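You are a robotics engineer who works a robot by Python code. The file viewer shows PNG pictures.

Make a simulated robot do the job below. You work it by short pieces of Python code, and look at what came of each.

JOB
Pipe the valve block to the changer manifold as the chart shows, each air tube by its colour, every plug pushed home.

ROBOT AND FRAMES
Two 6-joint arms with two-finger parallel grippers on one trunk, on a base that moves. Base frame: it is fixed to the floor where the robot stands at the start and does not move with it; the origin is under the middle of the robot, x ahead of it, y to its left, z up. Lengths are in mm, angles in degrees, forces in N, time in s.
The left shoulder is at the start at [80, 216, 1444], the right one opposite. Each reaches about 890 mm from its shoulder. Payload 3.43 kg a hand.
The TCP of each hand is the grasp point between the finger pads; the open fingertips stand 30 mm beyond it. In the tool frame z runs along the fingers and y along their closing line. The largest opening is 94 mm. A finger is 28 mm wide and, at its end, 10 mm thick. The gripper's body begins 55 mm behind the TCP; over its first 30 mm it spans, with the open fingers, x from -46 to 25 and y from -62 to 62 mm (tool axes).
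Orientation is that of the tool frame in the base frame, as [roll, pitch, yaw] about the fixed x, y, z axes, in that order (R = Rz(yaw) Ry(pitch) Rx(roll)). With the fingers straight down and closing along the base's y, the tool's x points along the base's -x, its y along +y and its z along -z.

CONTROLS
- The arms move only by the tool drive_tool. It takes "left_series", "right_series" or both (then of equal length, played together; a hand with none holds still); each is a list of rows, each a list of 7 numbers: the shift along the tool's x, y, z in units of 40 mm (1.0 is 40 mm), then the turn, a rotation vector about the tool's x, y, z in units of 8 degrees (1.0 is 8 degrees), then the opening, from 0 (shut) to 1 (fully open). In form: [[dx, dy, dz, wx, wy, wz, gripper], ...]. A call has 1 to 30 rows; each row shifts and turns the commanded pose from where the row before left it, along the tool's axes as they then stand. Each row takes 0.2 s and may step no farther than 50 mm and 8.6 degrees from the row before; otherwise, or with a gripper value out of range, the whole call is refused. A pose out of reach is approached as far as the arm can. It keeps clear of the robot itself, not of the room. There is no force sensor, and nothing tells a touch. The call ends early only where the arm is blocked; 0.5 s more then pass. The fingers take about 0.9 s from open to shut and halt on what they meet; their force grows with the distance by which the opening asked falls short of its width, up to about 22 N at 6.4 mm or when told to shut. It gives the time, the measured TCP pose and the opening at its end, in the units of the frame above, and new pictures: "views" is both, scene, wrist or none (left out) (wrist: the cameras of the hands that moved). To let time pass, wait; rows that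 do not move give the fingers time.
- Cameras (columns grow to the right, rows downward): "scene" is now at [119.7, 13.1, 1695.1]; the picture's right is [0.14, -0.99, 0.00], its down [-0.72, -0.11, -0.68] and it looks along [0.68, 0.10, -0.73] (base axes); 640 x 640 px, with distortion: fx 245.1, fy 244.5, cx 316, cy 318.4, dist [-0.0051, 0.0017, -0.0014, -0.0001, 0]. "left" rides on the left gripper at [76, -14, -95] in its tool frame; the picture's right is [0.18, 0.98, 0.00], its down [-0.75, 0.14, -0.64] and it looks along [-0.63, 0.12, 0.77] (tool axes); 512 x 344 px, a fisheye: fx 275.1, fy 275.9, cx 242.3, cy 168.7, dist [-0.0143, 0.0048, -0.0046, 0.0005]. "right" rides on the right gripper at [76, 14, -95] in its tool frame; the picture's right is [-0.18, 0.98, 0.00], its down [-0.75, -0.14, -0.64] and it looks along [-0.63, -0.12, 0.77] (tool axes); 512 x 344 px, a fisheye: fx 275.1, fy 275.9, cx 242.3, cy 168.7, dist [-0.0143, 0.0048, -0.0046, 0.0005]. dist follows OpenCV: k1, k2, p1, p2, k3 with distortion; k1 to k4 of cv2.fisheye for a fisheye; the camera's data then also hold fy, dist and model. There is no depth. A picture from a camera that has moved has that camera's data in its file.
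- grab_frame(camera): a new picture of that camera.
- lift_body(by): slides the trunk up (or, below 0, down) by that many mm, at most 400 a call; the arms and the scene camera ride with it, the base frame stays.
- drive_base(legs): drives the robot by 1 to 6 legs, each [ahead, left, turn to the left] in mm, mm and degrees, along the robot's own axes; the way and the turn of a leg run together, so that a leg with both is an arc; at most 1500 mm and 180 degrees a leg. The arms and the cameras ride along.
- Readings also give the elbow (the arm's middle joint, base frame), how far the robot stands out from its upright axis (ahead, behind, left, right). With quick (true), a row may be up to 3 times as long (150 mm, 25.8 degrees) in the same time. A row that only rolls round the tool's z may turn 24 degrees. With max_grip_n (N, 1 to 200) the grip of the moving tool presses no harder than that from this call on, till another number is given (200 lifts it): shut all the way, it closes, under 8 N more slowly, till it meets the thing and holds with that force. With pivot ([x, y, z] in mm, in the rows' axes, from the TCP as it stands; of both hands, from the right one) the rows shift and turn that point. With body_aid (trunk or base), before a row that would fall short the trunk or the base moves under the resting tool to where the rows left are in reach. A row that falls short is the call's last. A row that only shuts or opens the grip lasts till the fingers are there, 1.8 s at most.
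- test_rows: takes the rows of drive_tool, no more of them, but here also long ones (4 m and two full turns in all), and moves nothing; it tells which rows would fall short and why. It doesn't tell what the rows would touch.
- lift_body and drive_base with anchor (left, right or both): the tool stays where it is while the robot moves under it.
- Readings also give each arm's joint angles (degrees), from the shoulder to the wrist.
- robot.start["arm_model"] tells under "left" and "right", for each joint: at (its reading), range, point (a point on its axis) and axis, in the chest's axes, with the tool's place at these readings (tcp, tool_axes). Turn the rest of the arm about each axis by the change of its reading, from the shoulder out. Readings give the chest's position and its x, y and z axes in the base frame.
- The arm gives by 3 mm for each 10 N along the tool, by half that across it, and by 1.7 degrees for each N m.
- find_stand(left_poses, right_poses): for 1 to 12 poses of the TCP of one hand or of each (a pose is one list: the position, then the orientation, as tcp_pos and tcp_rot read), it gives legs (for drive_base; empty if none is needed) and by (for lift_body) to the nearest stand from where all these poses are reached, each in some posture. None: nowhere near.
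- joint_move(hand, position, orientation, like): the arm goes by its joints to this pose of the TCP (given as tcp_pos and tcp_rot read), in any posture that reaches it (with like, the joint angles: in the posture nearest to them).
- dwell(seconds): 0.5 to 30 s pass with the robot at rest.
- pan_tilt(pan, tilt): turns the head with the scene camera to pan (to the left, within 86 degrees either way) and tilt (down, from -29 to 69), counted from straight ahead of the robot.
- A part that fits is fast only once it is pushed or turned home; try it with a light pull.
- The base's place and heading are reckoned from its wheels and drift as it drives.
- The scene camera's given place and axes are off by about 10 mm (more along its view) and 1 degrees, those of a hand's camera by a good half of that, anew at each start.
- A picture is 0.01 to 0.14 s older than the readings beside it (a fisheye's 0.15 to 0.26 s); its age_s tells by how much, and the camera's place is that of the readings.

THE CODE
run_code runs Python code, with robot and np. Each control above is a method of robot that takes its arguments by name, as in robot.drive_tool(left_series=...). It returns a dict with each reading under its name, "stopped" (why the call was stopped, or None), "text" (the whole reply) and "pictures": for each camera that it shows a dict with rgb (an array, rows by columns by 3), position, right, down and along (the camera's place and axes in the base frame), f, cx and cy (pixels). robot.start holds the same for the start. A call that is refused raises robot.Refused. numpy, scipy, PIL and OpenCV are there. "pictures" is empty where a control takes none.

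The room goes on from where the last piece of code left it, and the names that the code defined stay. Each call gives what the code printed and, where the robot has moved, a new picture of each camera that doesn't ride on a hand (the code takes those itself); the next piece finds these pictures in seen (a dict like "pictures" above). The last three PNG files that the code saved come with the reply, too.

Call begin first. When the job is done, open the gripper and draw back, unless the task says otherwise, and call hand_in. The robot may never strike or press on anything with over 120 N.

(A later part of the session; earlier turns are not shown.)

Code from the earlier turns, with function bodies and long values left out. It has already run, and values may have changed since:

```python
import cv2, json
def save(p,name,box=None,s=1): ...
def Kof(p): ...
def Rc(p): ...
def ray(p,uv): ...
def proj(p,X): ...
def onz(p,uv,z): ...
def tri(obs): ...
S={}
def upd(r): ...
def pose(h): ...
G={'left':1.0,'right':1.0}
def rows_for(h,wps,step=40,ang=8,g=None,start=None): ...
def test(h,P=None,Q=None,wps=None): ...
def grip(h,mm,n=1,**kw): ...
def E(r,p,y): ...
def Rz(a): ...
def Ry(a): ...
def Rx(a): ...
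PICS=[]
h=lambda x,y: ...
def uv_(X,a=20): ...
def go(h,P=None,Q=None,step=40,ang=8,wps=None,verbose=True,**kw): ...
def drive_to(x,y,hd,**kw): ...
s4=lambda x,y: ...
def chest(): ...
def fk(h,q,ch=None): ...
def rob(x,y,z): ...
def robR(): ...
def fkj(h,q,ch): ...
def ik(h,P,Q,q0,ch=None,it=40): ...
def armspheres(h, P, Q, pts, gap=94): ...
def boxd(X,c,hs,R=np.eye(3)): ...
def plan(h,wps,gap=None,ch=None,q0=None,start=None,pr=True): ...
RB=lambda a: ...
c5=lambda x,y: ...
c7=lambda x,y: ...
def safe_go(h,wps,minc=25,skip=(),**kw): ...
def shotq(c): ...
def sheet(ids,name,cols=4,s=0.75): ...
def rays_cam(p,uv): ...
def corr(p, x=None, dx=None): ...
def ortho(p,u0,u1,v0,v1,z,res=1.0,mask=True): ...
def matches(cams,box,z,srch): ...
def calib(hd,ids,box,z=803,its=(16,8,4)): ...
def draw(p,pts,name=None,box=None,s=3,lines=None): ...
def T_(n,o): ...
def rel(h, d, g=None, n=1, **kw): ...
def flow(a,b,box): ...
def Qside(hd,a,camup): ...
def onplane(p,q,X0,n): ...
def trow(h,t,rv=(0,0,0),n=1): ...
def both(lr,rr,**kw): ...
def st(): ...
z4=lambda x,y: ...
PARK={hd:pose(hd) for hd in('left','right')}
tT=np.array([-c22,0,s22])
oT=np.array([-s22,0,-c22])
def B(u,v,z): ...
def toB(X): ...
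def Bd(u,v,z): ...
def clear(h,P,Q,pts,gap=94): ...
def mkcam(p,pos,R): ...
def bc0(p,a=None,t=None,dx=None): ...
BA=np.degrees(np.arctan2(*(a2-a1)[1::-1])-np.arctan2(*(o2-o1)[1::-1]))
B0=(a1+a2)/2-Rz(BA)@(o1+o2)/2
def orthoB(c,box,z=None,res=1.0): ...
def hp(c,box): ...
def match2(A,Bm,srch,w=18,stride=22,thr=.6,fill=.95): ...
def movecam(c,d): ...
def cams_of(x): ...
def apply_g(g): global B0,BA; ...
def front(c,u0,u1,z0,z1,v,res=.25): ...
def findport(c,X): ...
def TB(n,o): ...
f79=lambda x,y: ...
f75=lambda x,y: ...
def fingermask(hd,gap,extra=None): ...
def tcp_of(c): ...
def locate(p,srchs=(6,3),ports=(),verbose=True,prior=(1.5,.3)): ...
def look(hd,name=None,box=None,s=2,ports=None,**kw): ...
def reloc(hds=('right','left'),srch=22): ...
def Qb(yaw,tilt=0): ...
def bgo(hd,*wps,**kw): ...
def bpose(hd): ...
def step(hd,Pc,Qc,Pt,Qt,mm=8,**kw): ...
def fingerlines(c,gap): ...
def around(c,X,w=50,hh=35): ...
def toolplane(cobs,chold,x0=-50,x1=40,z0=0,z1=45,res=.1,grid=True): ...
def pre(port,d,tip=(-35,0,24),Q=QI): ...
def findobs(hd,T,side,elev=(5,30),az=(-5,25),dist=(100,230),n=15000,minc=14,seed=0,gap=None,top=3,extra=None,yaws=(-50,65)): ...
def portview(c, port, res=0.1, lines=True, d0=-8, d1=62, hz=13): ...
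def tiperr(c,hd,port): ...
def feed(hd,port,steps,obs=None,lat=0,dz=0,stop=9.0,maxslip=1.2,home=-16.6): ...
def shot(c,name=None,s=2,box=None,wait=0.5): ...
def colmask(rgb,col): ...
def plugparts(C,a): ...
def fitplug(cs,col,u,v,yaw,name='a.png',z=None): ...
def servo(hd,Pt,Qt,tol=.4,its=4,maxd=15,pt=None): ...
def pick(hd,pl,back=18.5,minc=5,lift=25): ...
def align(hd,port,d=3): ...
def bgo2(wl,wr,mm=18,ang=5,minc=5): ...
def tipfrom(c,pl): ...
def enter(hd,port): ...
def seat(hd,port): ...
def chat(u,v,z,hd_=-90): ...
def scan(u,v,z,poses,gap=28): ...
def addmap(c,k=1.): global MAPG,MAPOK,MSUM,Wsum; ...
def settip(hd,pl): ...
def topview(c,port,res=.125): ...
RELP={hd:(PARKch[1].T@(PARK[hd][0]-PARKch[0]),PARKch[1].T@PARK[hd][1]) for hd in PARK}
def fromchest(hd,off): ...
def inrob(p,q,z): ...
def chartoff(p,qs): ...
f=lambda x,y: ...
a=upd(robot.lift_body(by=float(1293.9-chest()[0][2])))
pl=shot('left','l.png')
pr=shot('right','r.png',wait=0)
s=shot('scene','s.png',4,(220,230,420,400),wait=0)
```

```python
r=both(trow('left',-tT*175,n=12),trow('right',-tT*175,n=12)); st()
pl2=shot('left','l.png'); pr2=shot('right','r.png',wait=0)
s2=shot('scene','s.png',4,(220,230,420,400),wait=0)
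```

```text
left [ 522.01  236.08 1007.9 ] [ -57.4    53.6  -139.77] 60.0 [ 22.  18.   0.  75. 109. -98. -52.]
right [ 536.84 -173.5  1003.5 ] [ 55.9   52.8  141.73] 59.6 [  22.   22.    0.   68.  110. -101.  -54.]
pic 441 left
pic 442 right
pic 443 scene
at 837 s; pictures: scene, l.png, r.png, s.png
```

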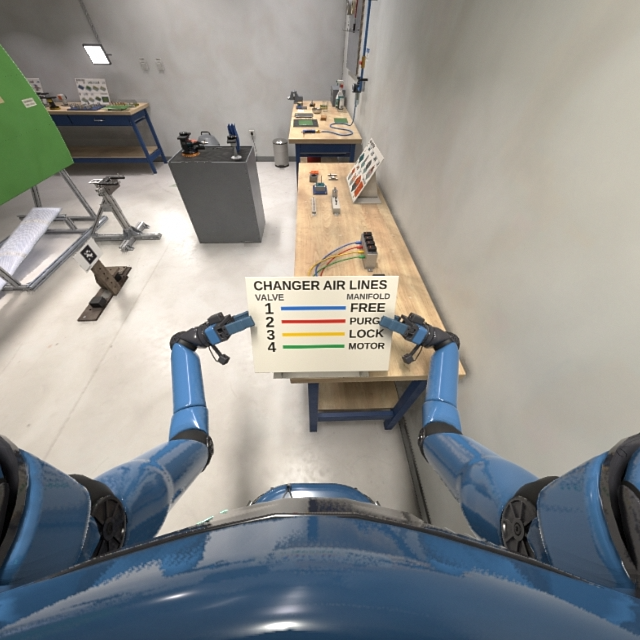

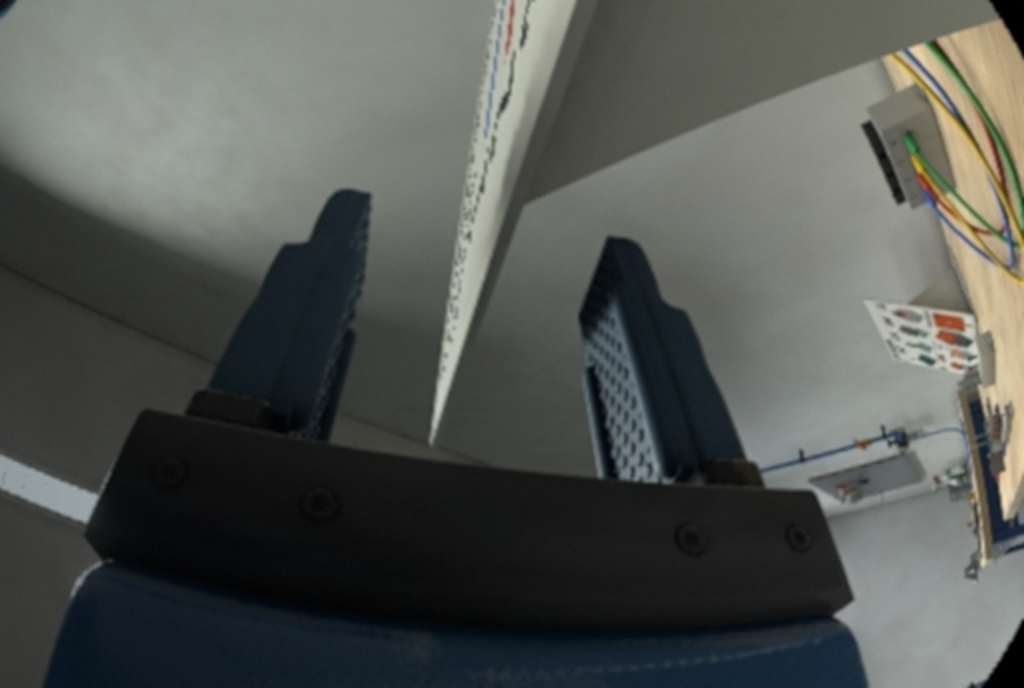

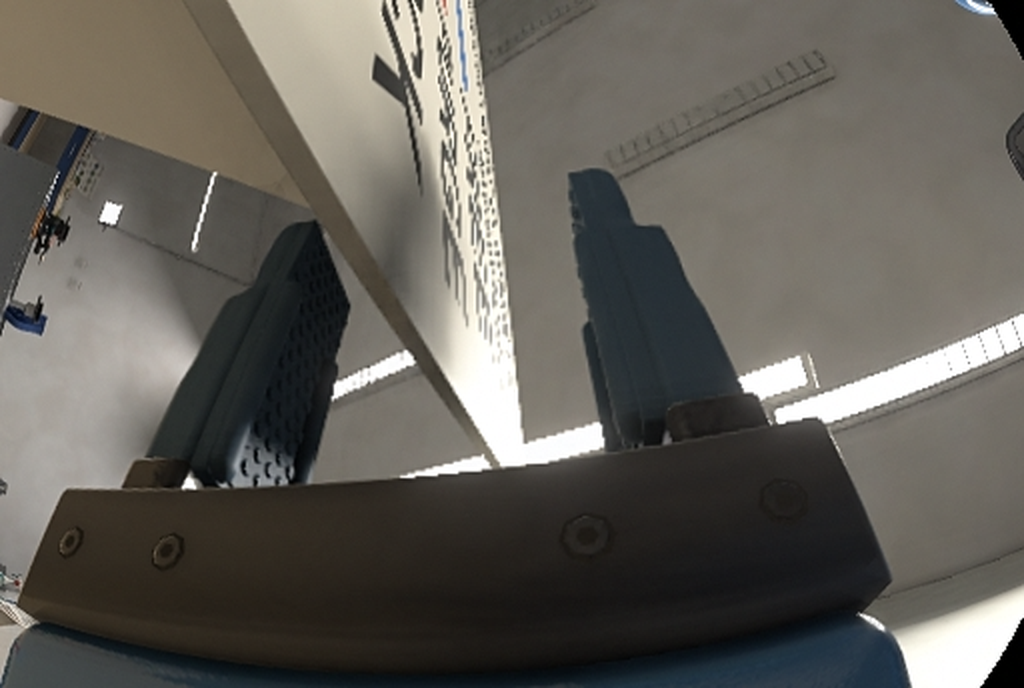

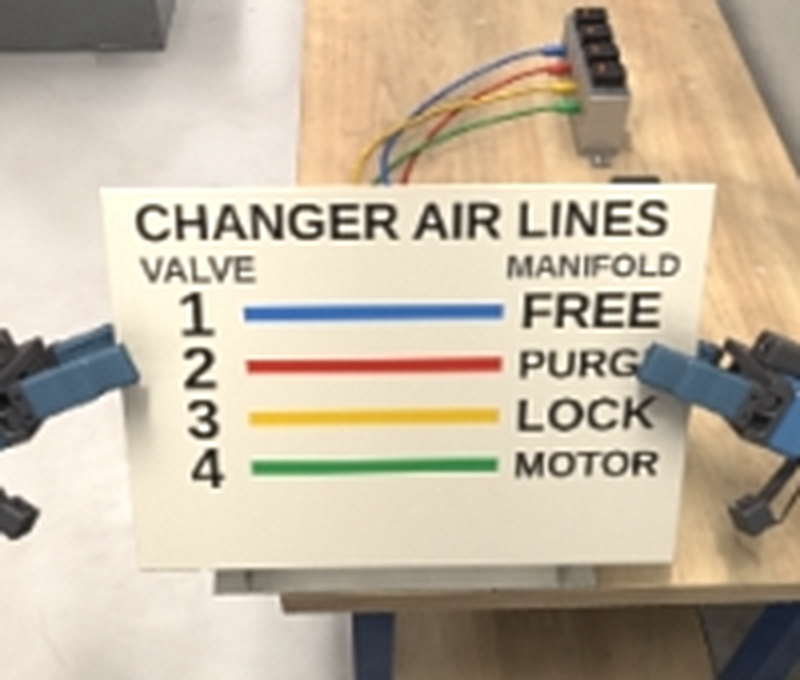

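```python
G['left']=G['right']=40/94
r=both(trow('left',-oT*23,n=4),trow('right',-oT*7,n=4)); st()
pl2=shot('left','l.png'); pr2=shot('right','r.png',wait=0)
s2=shot('scene','s.png',4,(220,230,420,400),wait=0)
```

```text
left [ 522.37  213.91 1008.6 ] [ -57.7    53.7  -139.77] 40.1 [ 19.  17.   0.  77. 109. -95. -52.]
right [ 536.89 -166.5  1002.7 ] [ 55.9   52.8  141.93] 39.7 [  22.   21.    0.   69.  110. -100.  -54.]
pic 444 left
pic 445 right
pic 446 scene
at 839 s; pictures: scene, l.png, r.png, s.png
```

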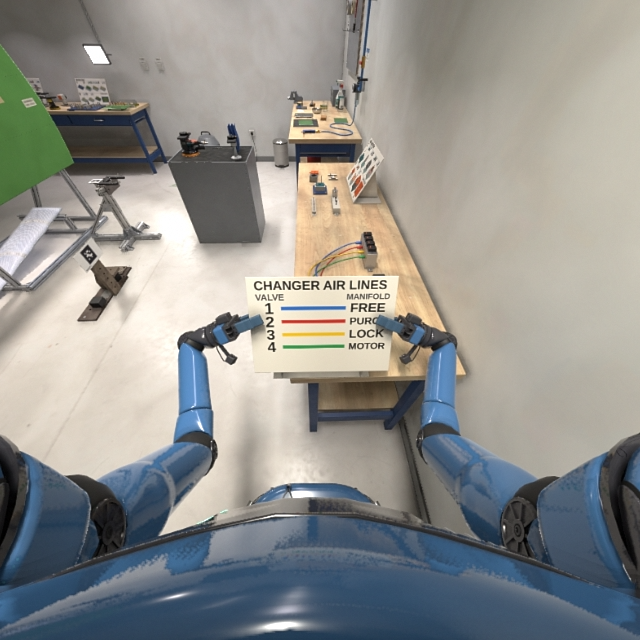

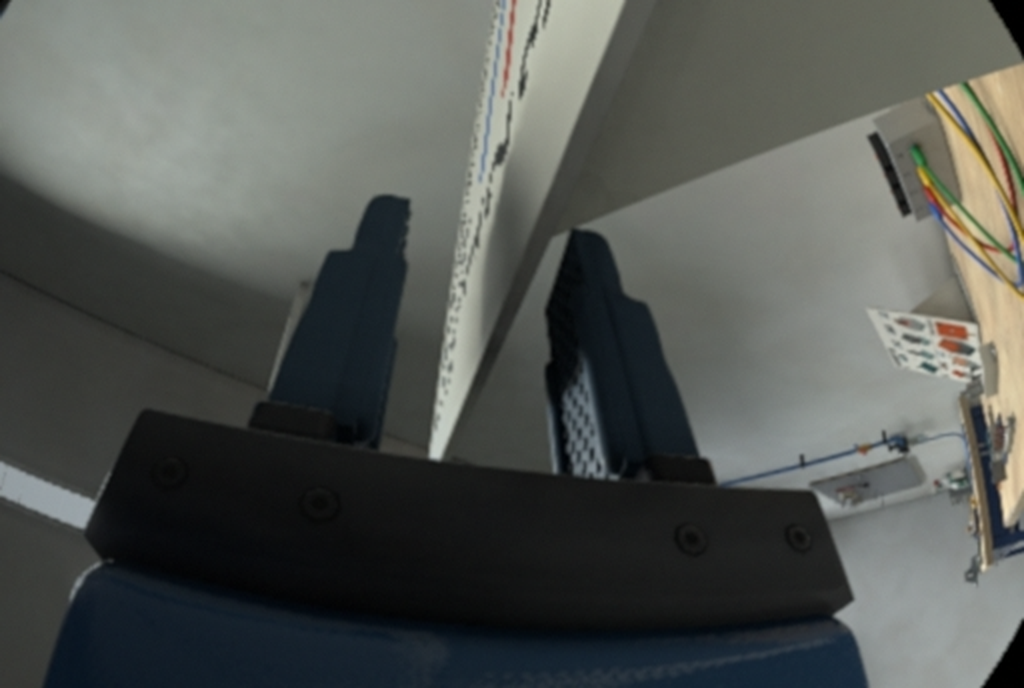

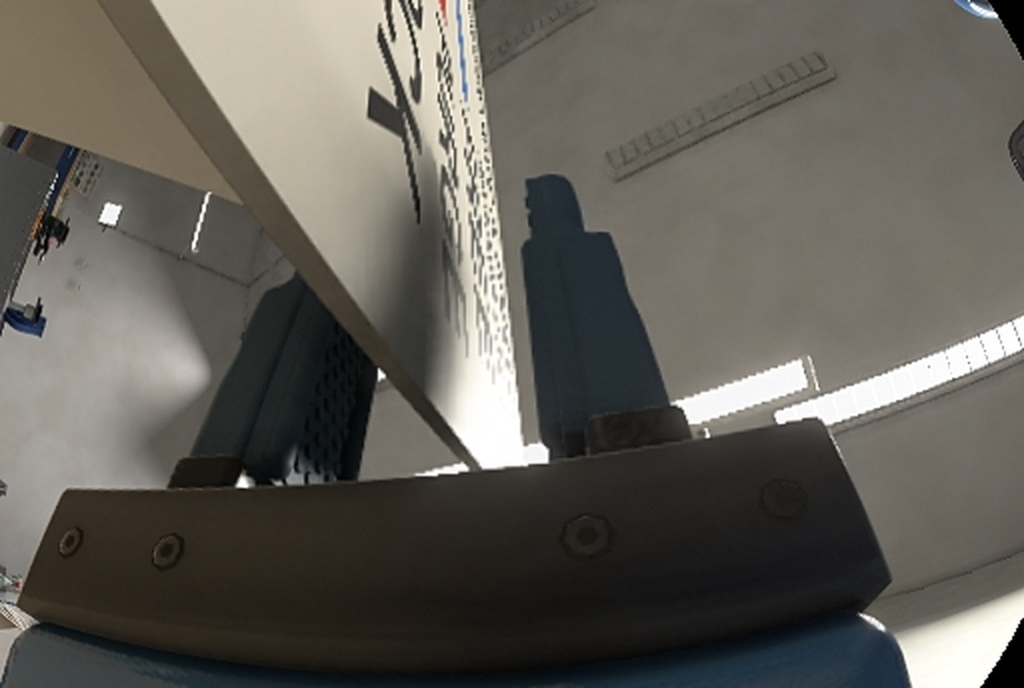

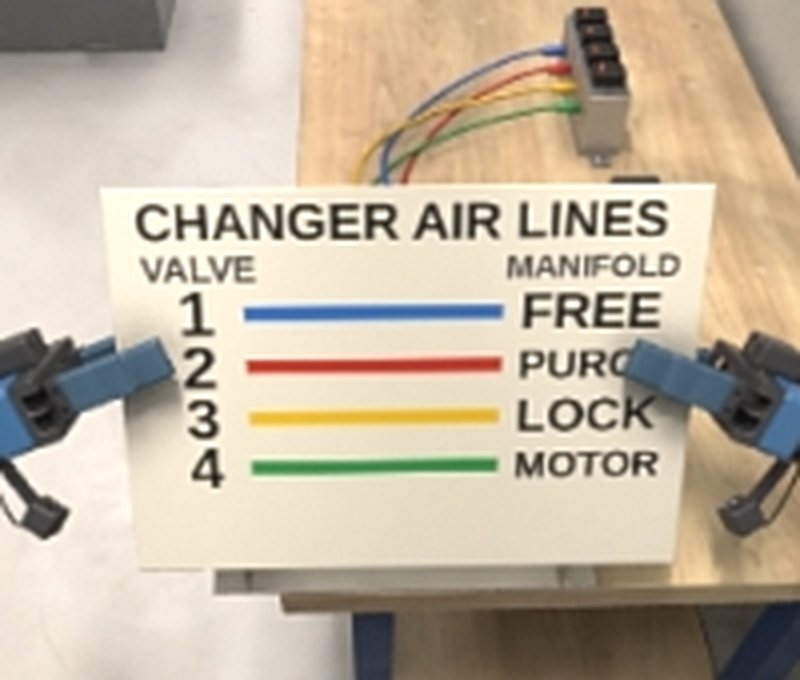

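```python
r=both(trow('left',(0,0,0),n=2),trow('right',oT*4+tT*2,n=2))
G['left']=G['right']=8/94
r=both(trow('left',(0,0,0)),trow('right',(0,0,0)),max_grip_n=200); st()
G['left']=G['right']=0
r=both(trow('left',(0,0,0),n=3),trow('right',(0,0,0),n=3)); st()
g0l=shot('left'); g0r=shot('right',wait=0); g0s=shot('scene','s0.png',4,(220,230,420,400),wait=0)
a=upd(robot.lift_body(by=20)); print(a['stopped'],chest()[0]); st()
g1l=shot('left','l.png'); g1r=shot('right',wait=0); g1s=shot('scene','s.png',4,(220,230,420,400),wait=0)
print(len(PICS))
```

```text
left [ 522.65  213.79 1008.5 ] [ -57.6    53.6  -139.87] 7.8 [ 19.  17.   0.  77. 109. -95. -52.]
right [ 537.89 -170.15 1005.  ] [ 55.9   52.8  141.83] 7.8 [  22.   22.    0.   69.  110. -100.  -54.]
left [ 522.59  213.92 1008.9 ] [ -57.7    53.7  -139.67] 7.2 [ 19.  17.   0.  77. 109. -95. -52.]
right [ 536.65 -169.21 1003.4 ] [ 55.8   52.8  142.03] 7.6 [  22.   21.    0.   69.  110. -100.  -54.]
pic 449 scene
None [ -17.    21.4 1309.1]
left [ 522.89  213.59 1029.3 ] [ -57.7    53.6  -139.77] 7.2 [ 19.  17.   0.  78. 109. -95. -51.]
right [ 538.48 -170.82 1023.9 ] [ 56.    52.8  142.13] 7.6 [  22.   21.    0.   70.  110. -100.  -53.]
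pic 450 left
pic 452 scene
453
at 843 s; pictures: scene, s0.png, l.png, s.png
```

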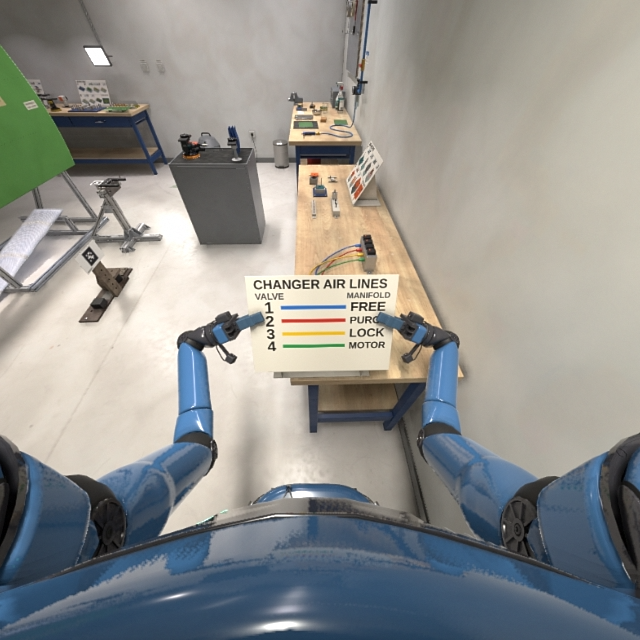

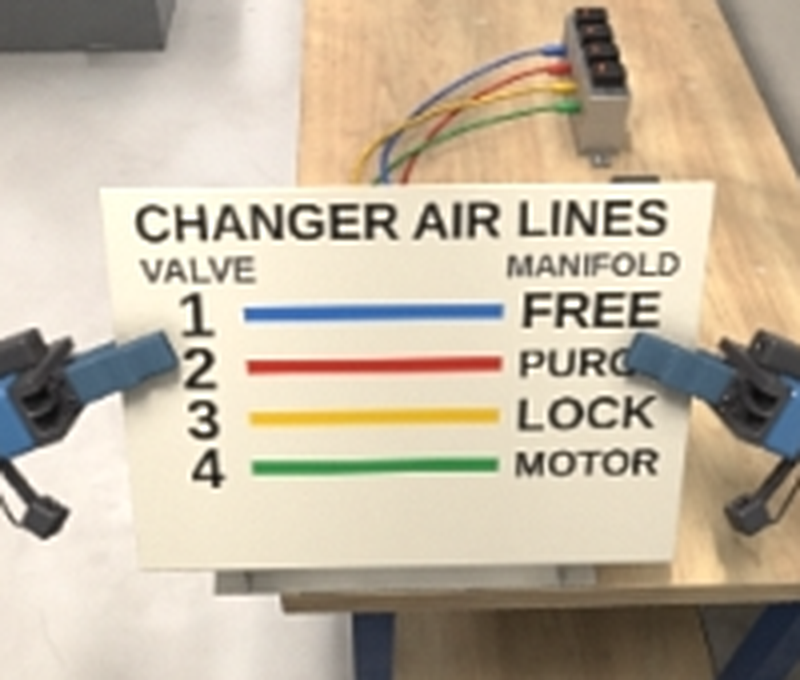

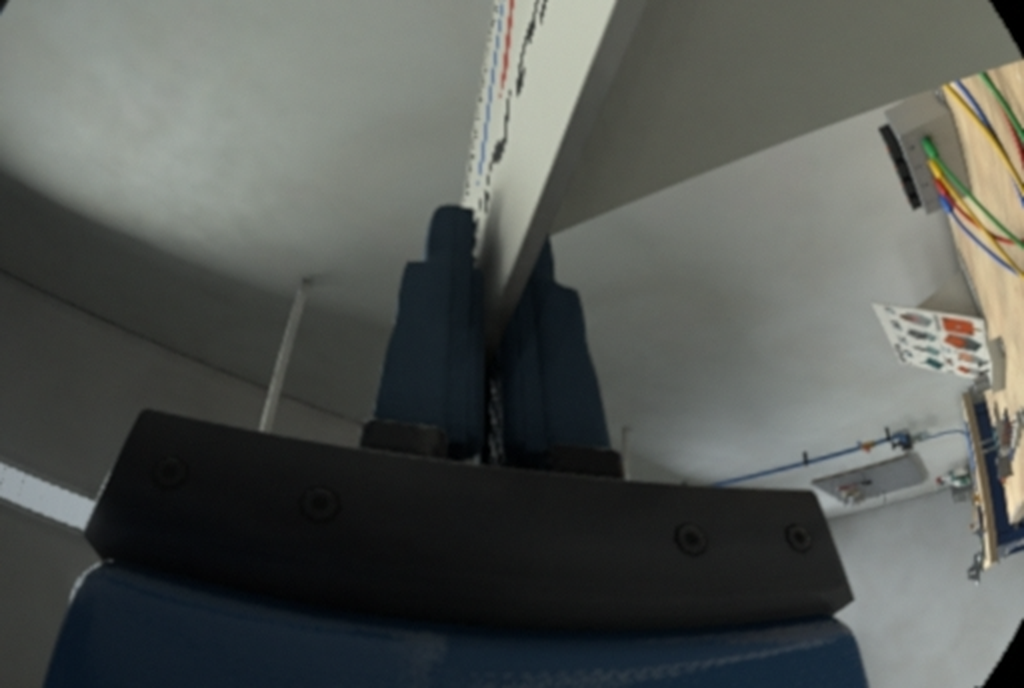

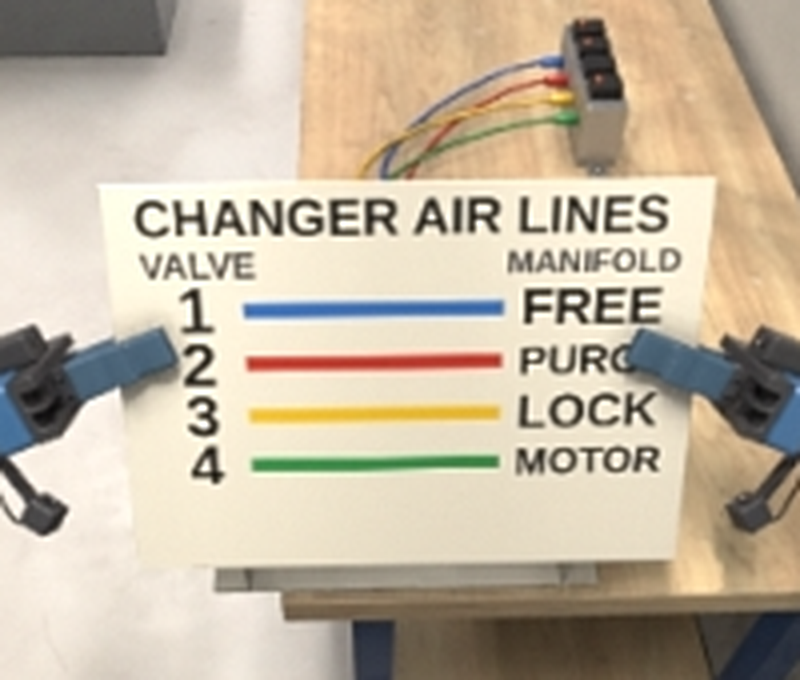

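```python
a=upd(robot.lift_body(by=50)); print(a['stopped'],chest()[0]); st()
g2l=shot('left'); g2r=shot('right',wait=0); g2s=shot('scene','s.png',2,None,wait=0)
print(flow(g0l,g2l,(235,15,310,90)),flow(g0r,g2r,(120,15,240,120)))
for nm,q in (('cab FL',(200,245)),('cab FR',(262,245)),('marker base',(85,322)),('marker base2',(100,325)),('marker3',(132,272)),('jack',(162,242)),('rack',(18,300))):
    print(nm,toB(onz(g2s,q,0)))
X,Y,H=S['robot x, y, heading']; print(toB(np.array([X,Y,0])),H-BA,S['stands out'])
```

```text
None [ -17.    22.  1359.8]
left [ 523.39  214.03 1078.4 ] [ -57.8    53.6  -139.77] 7.2 [ 19.  17.   0.  78. 109. -95. -52.]
right [ 537.57 -170.66 1074.2 ] [ 56.1   52.8  142.13] 7.6 [  22.   21.    0.   69.  110. -100.  -53.]
pic 455 scene
[0.01 0.09 1.  ] [-0.01 -0.55  0.99]
cab FL [2513.42 1401.48    0.  ]
cab FR [2526.06  690.48    0.  ]
marker base [1359.03 2010.86    0.  ]
marker base2 [1329.48 1864.47    0.  ]
marker3 [2021.24 1941.57    0.  ]
jack [2566.04 1863.68    0.  ]
rack [1603.49 2786.78    0.  ]
[-28.96  23.48   0.  ] 1.0289226904016324 [610.0, 352.0, 422.0, 452.0]
at 845 s; pictures: scene, s.png
```

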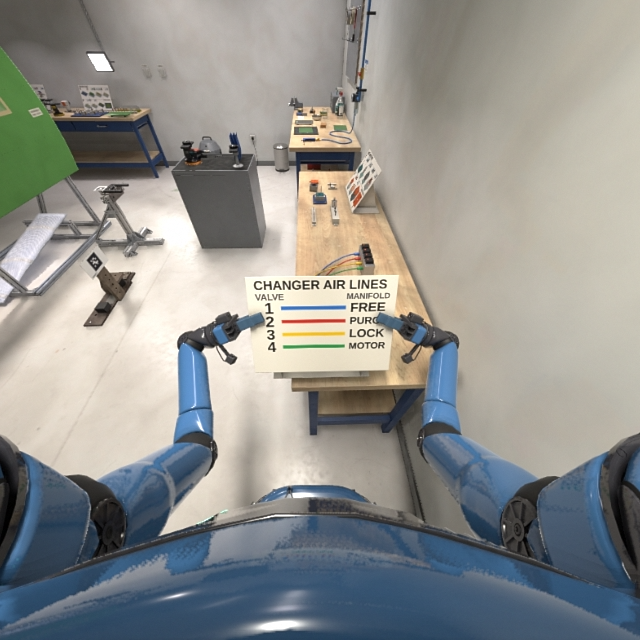

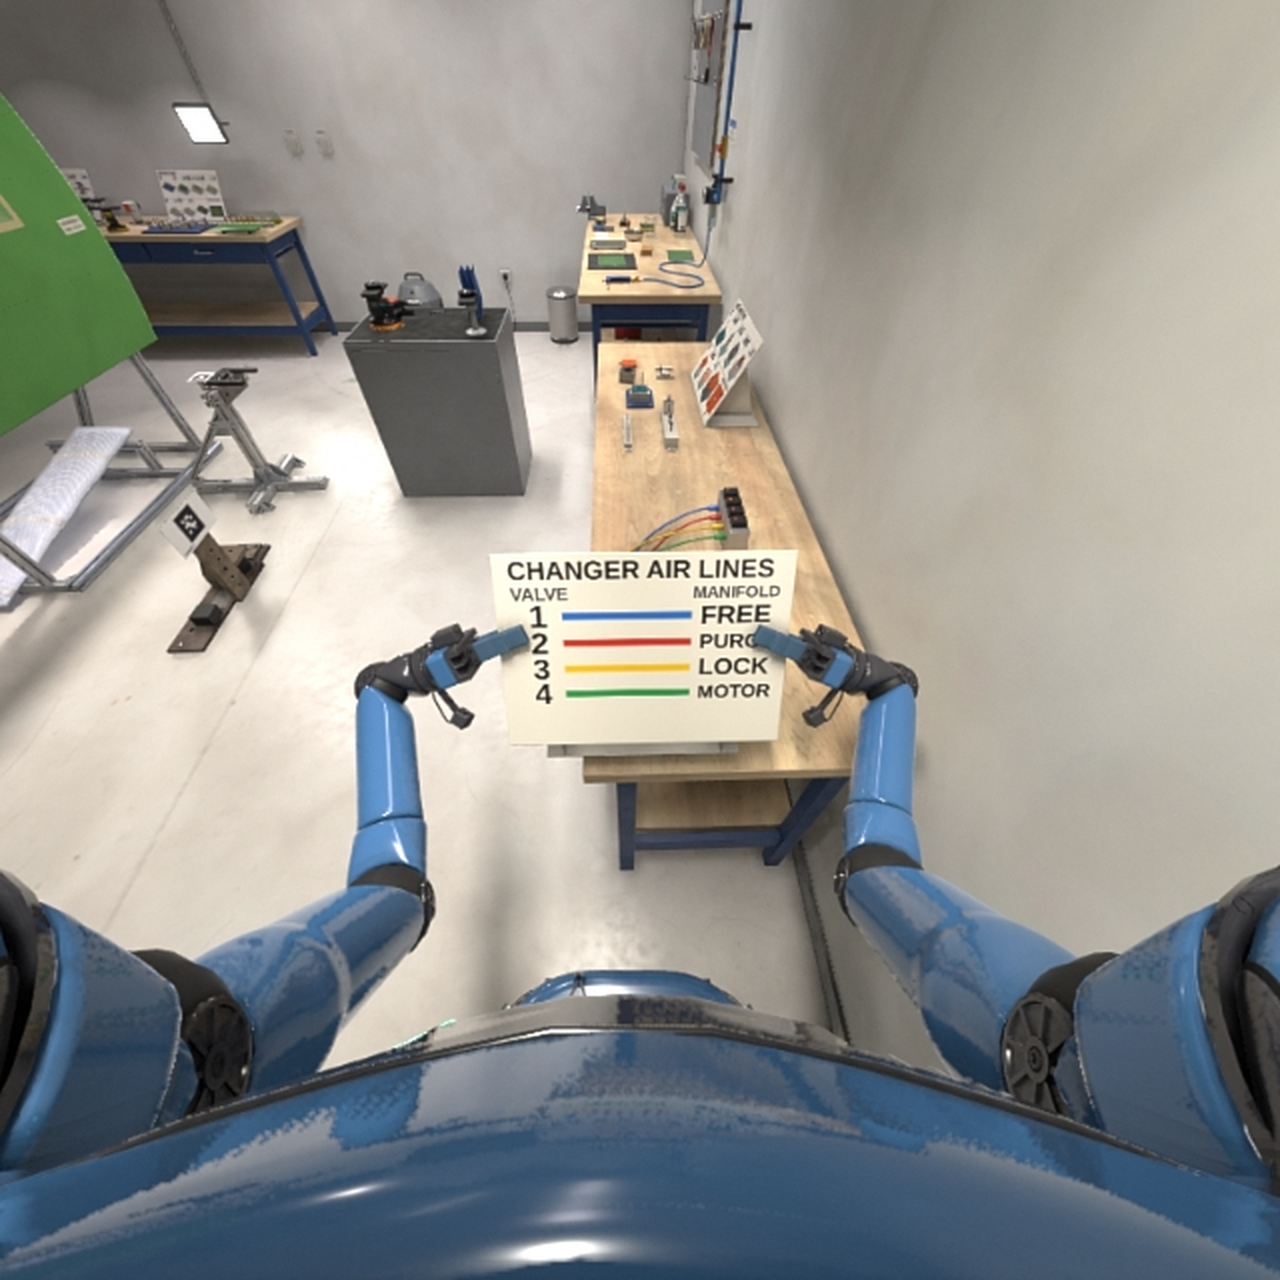

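```python
a=upd(robot.pan_tilt(pan=85,tilt=40)); sL=shot('scene','sl.png',1.5,None)
a=upd(robot.pan_tilt(pan=0,tilt=45))
```

```text
pic 456 scene
at 850 s; pictures: scene, sl.png
```

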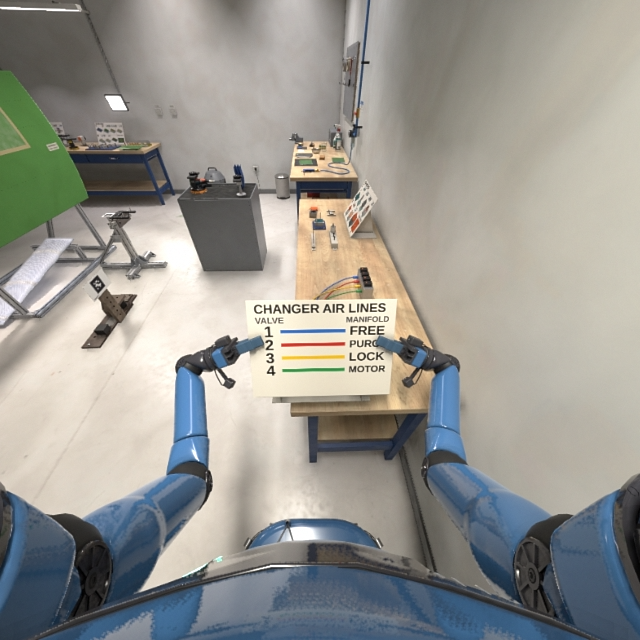

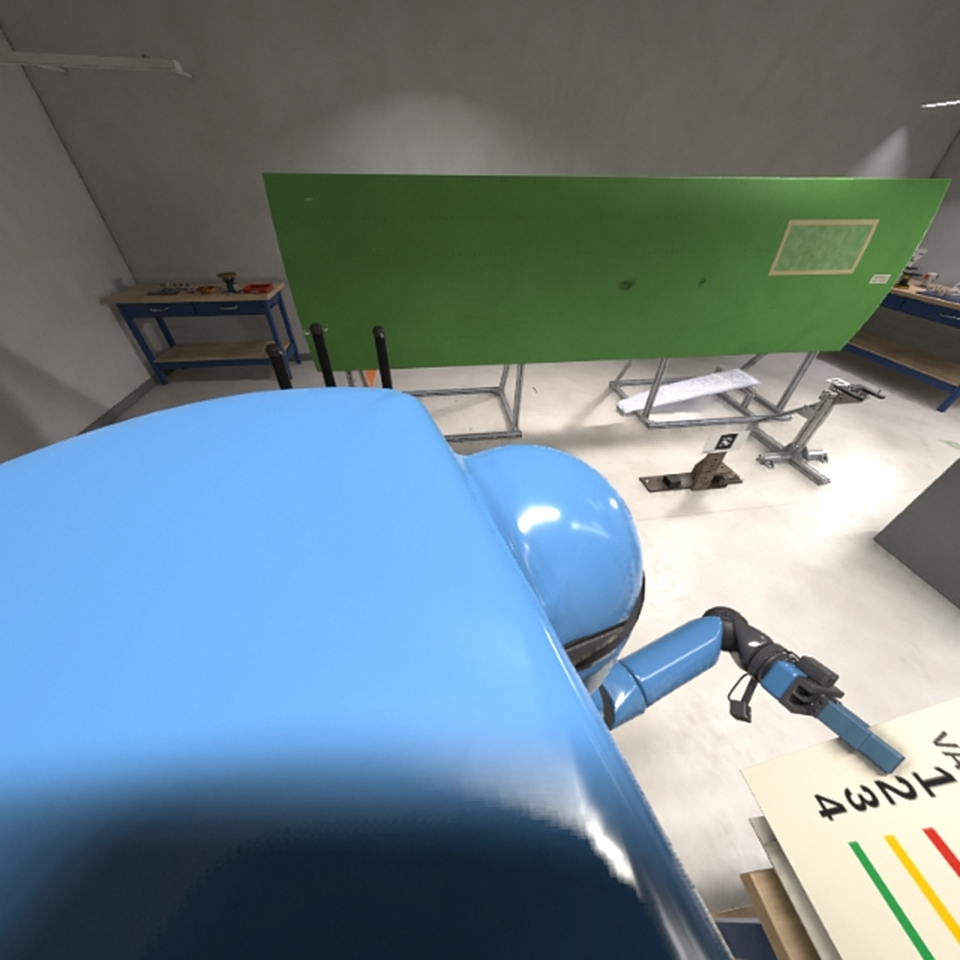

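```python
def bdrive(u,v,hd,**kw):
    X=B(u,v,0); a=drive_to(X[0],X[1],BA+hd,**kw); X,Y,H=S['robot x, y, heading']; print('base B',toB(np.array([X,Y,0])),H-BA); return a
a=bdrive(-80,660,1.0); st()
g3l=shot('left'); g3r=shot('right',wait=0)
print(flow(g0l,g3l,(235,15,310,90)),flow(g0r,g3r,(120,15,240,120)))
```

```text
None [-304.3, 586.3, 23.4] [609.0, 347.0, 422.0, 453.0]
base B [-84.17 658.04   0.  ] 1.2289226904016317
left [ 467.41  847.49 1079.3 ] [ -57.8    53.7  -139.27] 7.2 [ 19.  17.   0.  77. 109. -95. -52.]
right [ 485.52  462.92 1073.8 ] [ 55.9   52.8  142.33] 7.6 [  22.   21.    0.   70.  110. -100.  -53.]
[-0.01  0.03  0.97] [ 0.04 -0.3   0.97]
at 854 s; pictures: scene
```

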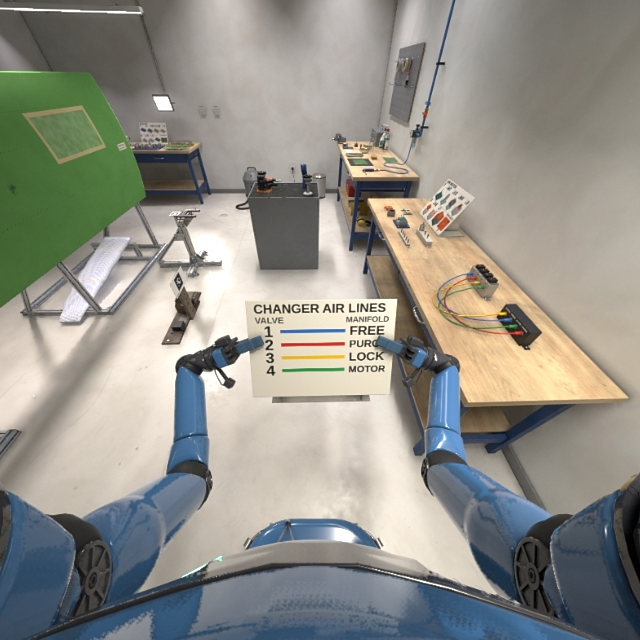

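```python
a=bdrive(-84,658,-90)
a=bdrive(975,770,-90); st()
g3l=shot('left','l.png'); g3r=shot('right',wait=0)
print(flow(g0l,g3l,(235,15,310,90)),flow(g0r,g3r,(120,15,240,120)))
s3=shot('scene','s.png',3,(130,130,510,430),wait=0)
```

```text
None [-305.1, 582.5, -67.4] [609.0, 411.0, 423.0, 451.0]
base B [-86.35 654.82   0.  ] -89.57107730959837
None [619.4, 1082.0, -67.7] [609.0, 402.0, 423.0, 451.0]
base B [958.29 768.51   0.  ] -89.87107730959838
left [1137.    208.57 1080.7 ] [-57.7   53.6  129.33] 7.2 [ 19.  17.   0.  77. 109. -95. -52.]
right [ 754.9   201.54 1074.3 ] [56.   52.9  51.13] 7.6 [  22.   21.    0.   70.  110. -100.  -53.]
pic 459 left
[0.09 0.26 0.92] [-0.   -0.07  0.87]
pic 461 scene
at 866 s; pictures: scene, l.png, s.png
```

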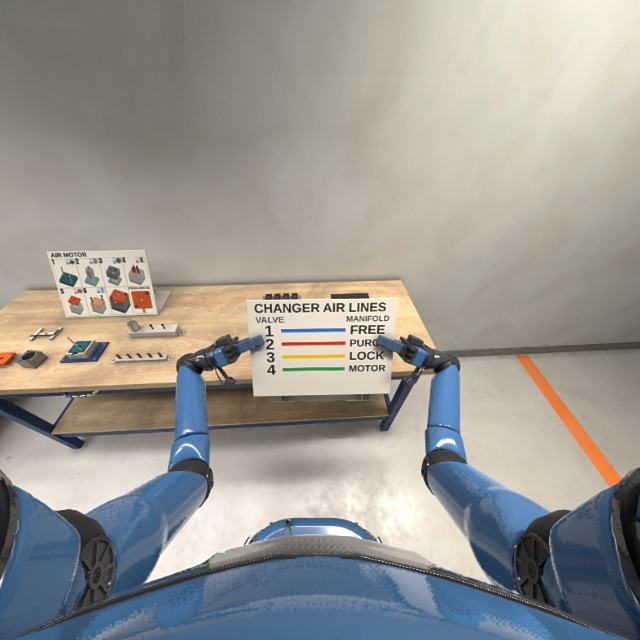

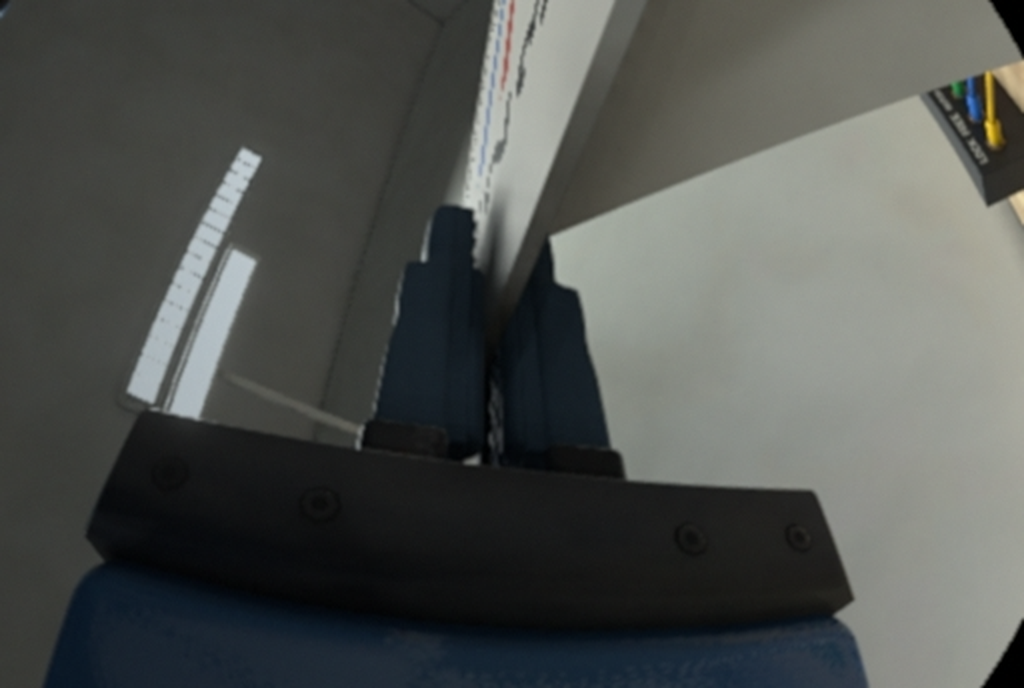

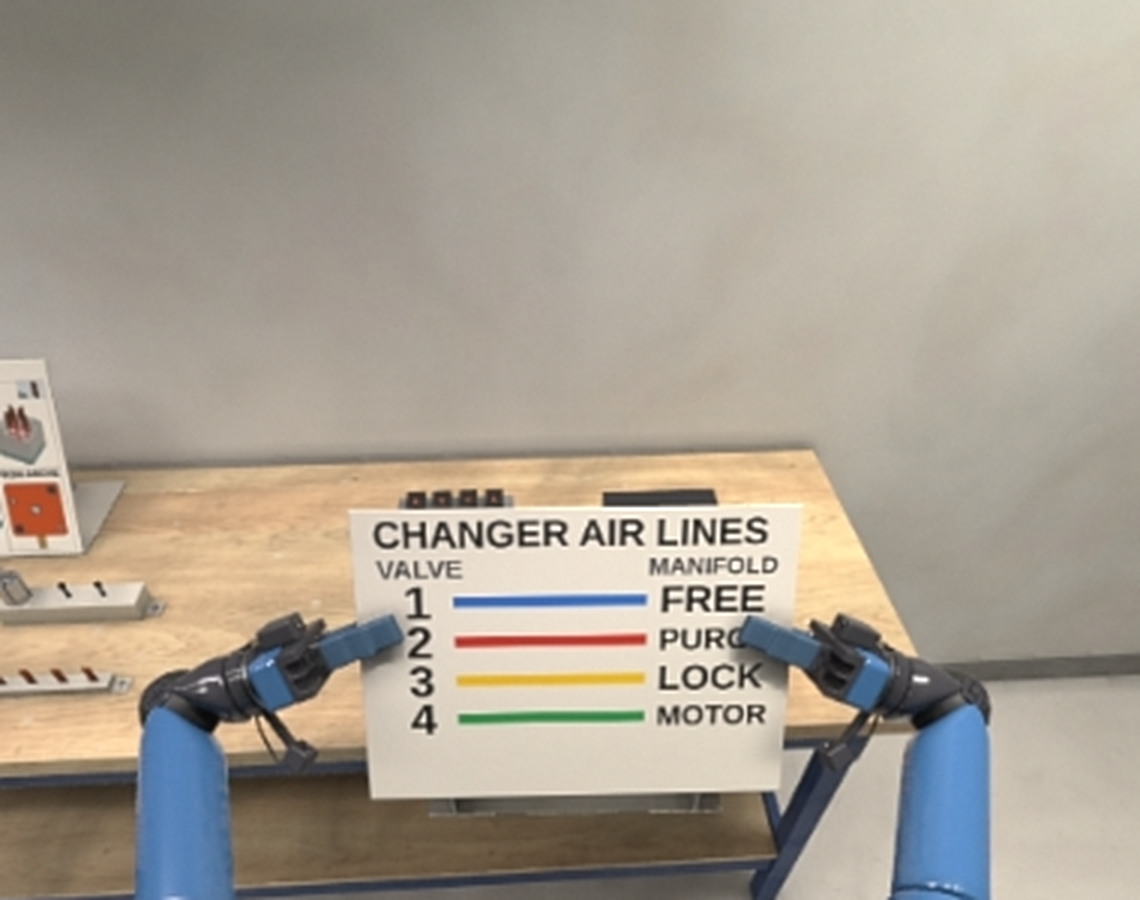

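```python
print(PICS[56].keys(), PICS[56]['base'], PICS[56]['position'])
save(PICS[56],'a.png',(0,200,520,440),2.5); save(s3,'b.png',(0,200,520,440),2.5)
```

```text
dict_keys(['position', 'right', 'down', 'along', 'f', 'cx', 'cy', 'fy', 'dist', 'model', 'age_s', 'rgb', 'cam', 'base', 'gap']) [757.6, 799.7, -69.8] [ 800.7  685.6 1547.8]
at 866 s; pictures: a.png, b.png
```

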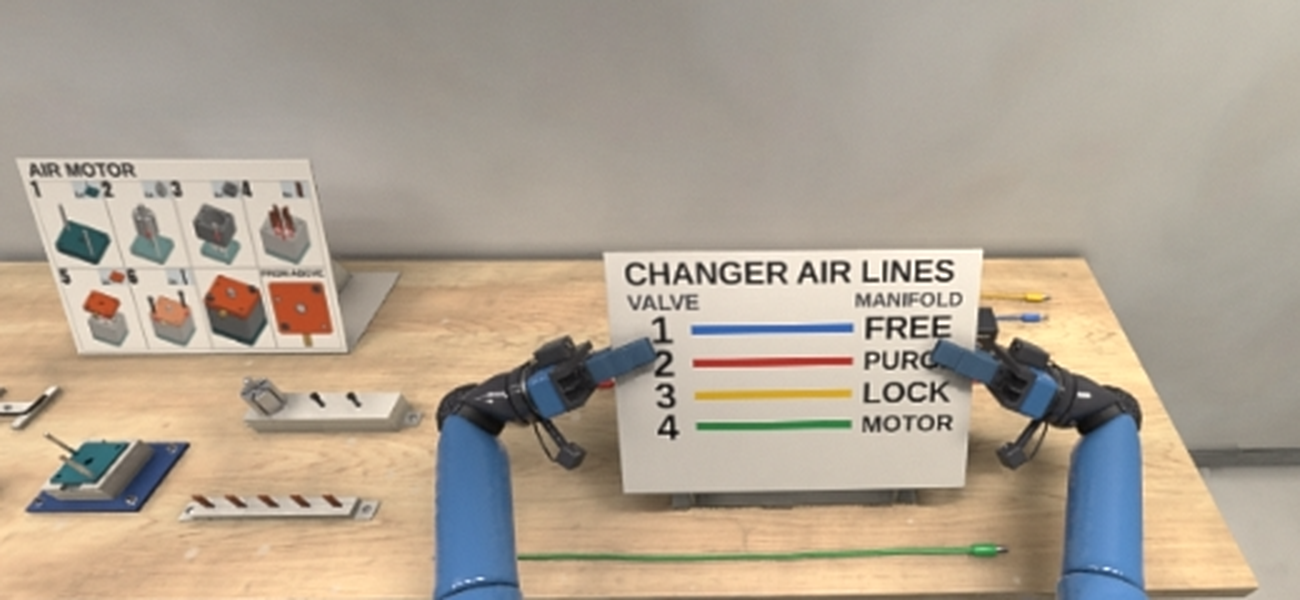

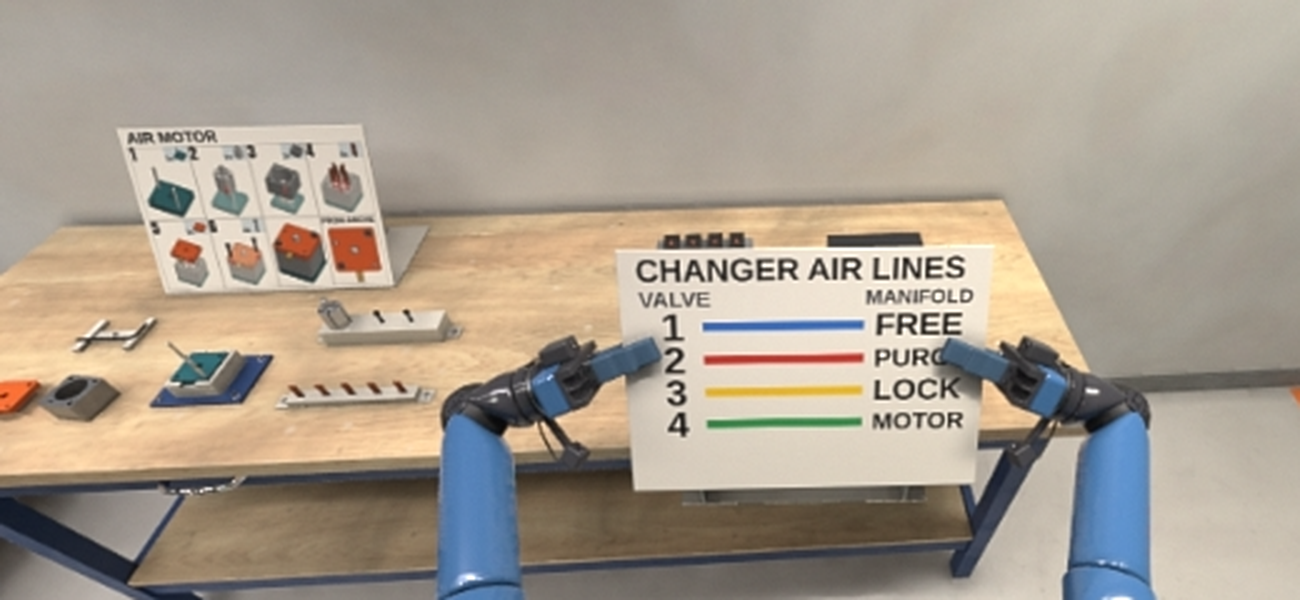

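```python
from scipy.optimize import minimize, least_squares
def ascam(p,u,v,hd):
    X,Y,H=p['base']; D=Rz(hd-H); c=dict(p)
    c['position']=D@(np.array(p['position'])-[X,Y,0])+[u,v,0]
    for k in('right','down','along'): c[k]=D@np.array(p[k])
    return c
REF=ascam(PICS[56],983,490,-90)
k25=lambda x,y:((x+.5)/2.5-.5,200+(y+.5)/2.5-.5)
FA=[(1086,258),(401,272),(350,350),(27,511),(142,510),(190,443),(378,502),(372,519),(414,417)]
FB=[(1002,200),(431,226),(396,284),(150,405),(242,403),(273,355),(436,389),(431,402),(455,331)]
WA=np.array([onz(REF,k25(*q),802) for q in FA]); print(WA)
def fitpose(p,qs,W,x0):
    r=least_squares(lambda x:(proj(ascam(p,*x),W)-np.array(qs)).ravel(),x0); print('res',np.round(r.fun,1)); return r.x
x=fitpose(s3,[k25(*q) for q in FB],WA,[958,768,-90]); print(x)
C3=ascam(s3,*x)
box=(380,1800,-520,160)
ia=orthoB(REF,box,res=1.2)[0][:,::-1]; ib=orthoB(C3,box,res=1.2)[0][:,::-1]
save(np.vstack([ia,ib]),'o.png')
```

```text
[[ 443.03 -477.2   802.  ]
 [1684.3  -436.93  802.  ]
 [1683.18 -254.49  802.  ]
 [1958.9    15.19  802.  ]
 [1813.59   13.12  802.  ]
 [1820.17  -84.97  802.  ]
 [1517.08    0.65  802.  ]
 [1513.82   23.5   802.  ]
 [1527.03 -129.39  802.  ]]
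res [ 0.3 -0.1 -0.4 -0.3 -0.3  0.2 -0.   0.4  0.7 -0.4  0.2 -0.  -0.7  0.4  0.  -0.2  0.2 -0.1]
[966.44 743.7  -92.36]
at 866 s; pictures: o.png
```

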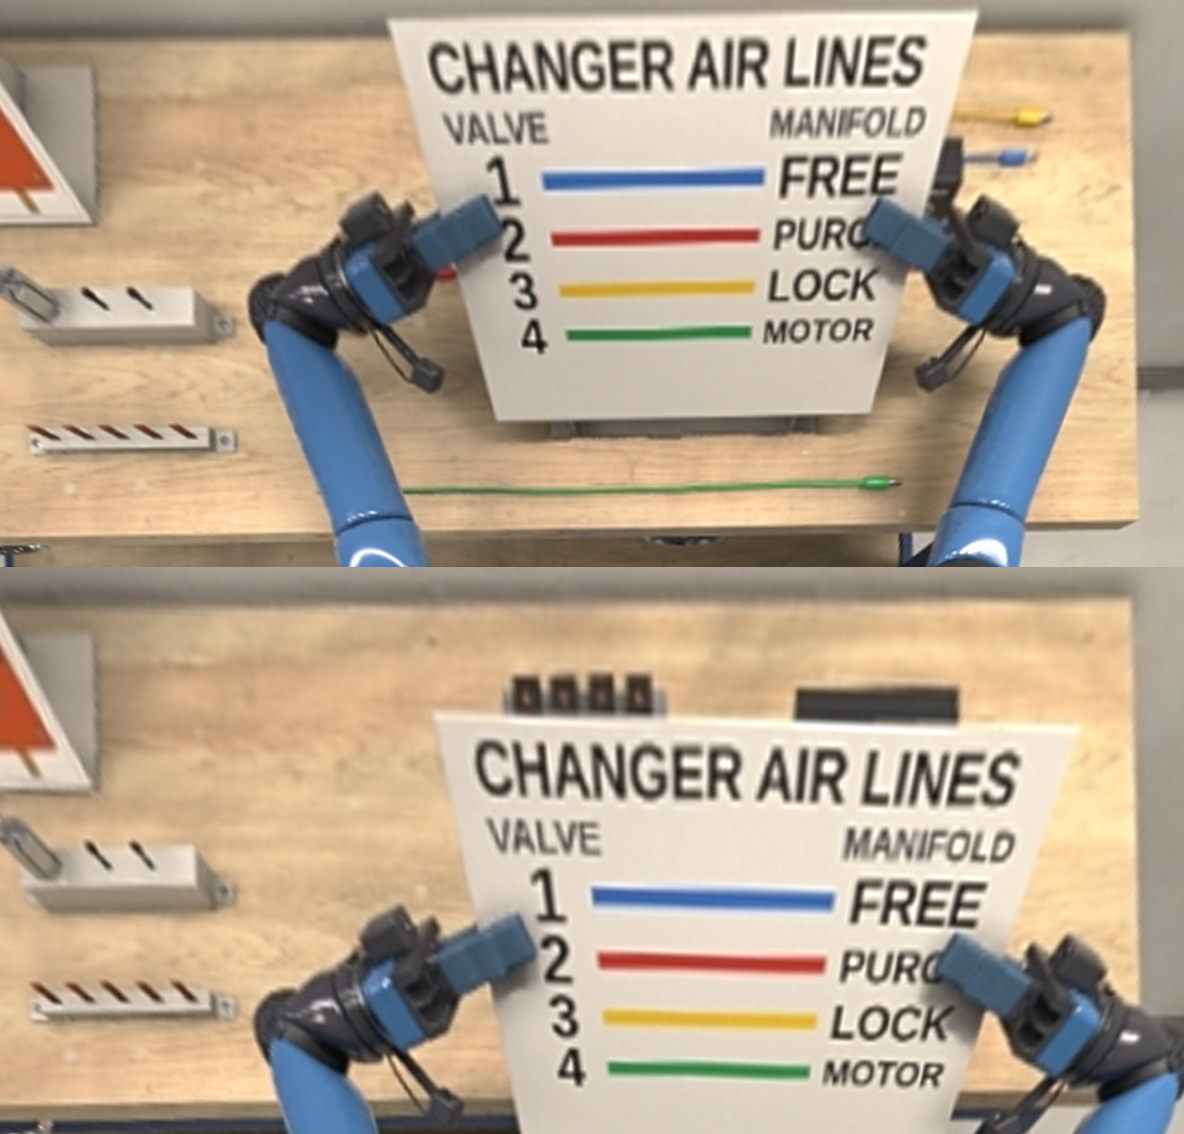

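```python
def setframe(x):
    global BA,B0
    X,Y,H=S['robot x, y, heading']; BA=H-x[2]; B0=np.array([X,Y,0.])-Rz(BA)@np.array([x[0],x[1],0.]); print('frame',BA,B0)
print(BA,B0); setframe(x); st()
# dense registration against the reference view
def gray(im): 
    g=cv2.cvtColor(im,cv2.COLOR_RGB2GRAY).astype(np.float32); return cv2.GaussianBlur(g,(0,0),1.5)-cv2.GaussianBlur(g,(0,0),10)
PATCH=[(443,-477,798.7),(1684,-437,802),(1683,-254,802),(1814,13,802),(1820,-85,802),(1515,12,802),(1527,-129,802),(1955,15,802)]
def regscene(p,x0,ref=None,it=2,verbose=True):
    ref=REF if ref is None else ref
    x=np.array(x0,float)
    for _ in range(it):
        c=ascam(p,*x); W=[];qs=[]
        for (u,v,z) in PATCH:
            A=gray(orthoB(ref,(u-70,u+70,v-70,v+70),z=z)[0])[35:-35,35:-35]; Bb=gray(orthoB(c,(u-70,u+70,v-70,v+70),z=z)[0])
            m=cv2.matchTemplate(Bb,A,cv2.TM_CCOEFF_NORMED); _,mx,_,(a_,b_)=cv2.minMaxLoc(m)
            if mx>0.6: W.append((u,v,z)); qs.append(proj(c,(u+a_-35,v+b_-35,z)))
        r=least_squares(lambda y:(proj(ascam(p,*y),np.array(W))-np.array(qs)).ravel(),x,loss='soft_l1',f_scale=.5); x=r.x
    if verbose: print('n',len(W),'res',np.round(r.fun,1),'pose',x)
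    return x
def baseB():
    X,Y,H=S['robot x, y, heading']; q=toB(np.array([X,Y,0])); return np.array([q[0],q[1],H-BA])
x=regscene(s3,baseB()); setframe(x)
a=bdrive(995,745,-90)
s4=shot('scene','s.png',2.5,(0,200,520,440)); x=regscene(s4,baseB()); setframe(x); st()
```

```text
22.171077309598367 [21.98  8.68  0.  ]
frame 24.659521617194855 [51.39  2.9   0.  ]
left [1120.13  176.56 1080.8 ] [-57.7   53.6  126.84] 7.2 [ 19.  17.   0.  77. 109. -95. -52.]
right [ 738.12  186.22 1074.2 ] [55.9  52.9  48.54] 7.6 [  22.   21.    0.   70.  110. -100.  -53.]
n 5 res [-0.1  0.2  0.2 -0.1 -0.5  0.   0.1  0.   0.1  0. ] pose [967.36 743.26 -92.36]
frame 24.658722542705505 [50.35  2.92  0.  ]
None [643.8, 1094.3, -65.1] [609.0, 405.0, 421.0, 453.0]
base B [994.67 744.26   0.  ] -89.7587225427055
pic 462 scene
n 5 res [ 0.1 -0.   0.1 -0.1 -0.6  0.1  0.1 -0.   0.1 -0. ] pose [993.99 743.89 -89.71]
frame 24.605356745980288 [50.    4.19  0.  ]
left [1172.67  184.17 1079.2 ] [-57.7   53.6  129.09] 7.2 [ 19.  17.   0.  77. 109. -95. -52.]
right [ 787.9   178.34 1073.4 ] [55.9  52.7  51.09] 7.6 [  22.   21.    0.   70.  110. -100.  -53.]
at 868 s; pictures: scene, s.png
```

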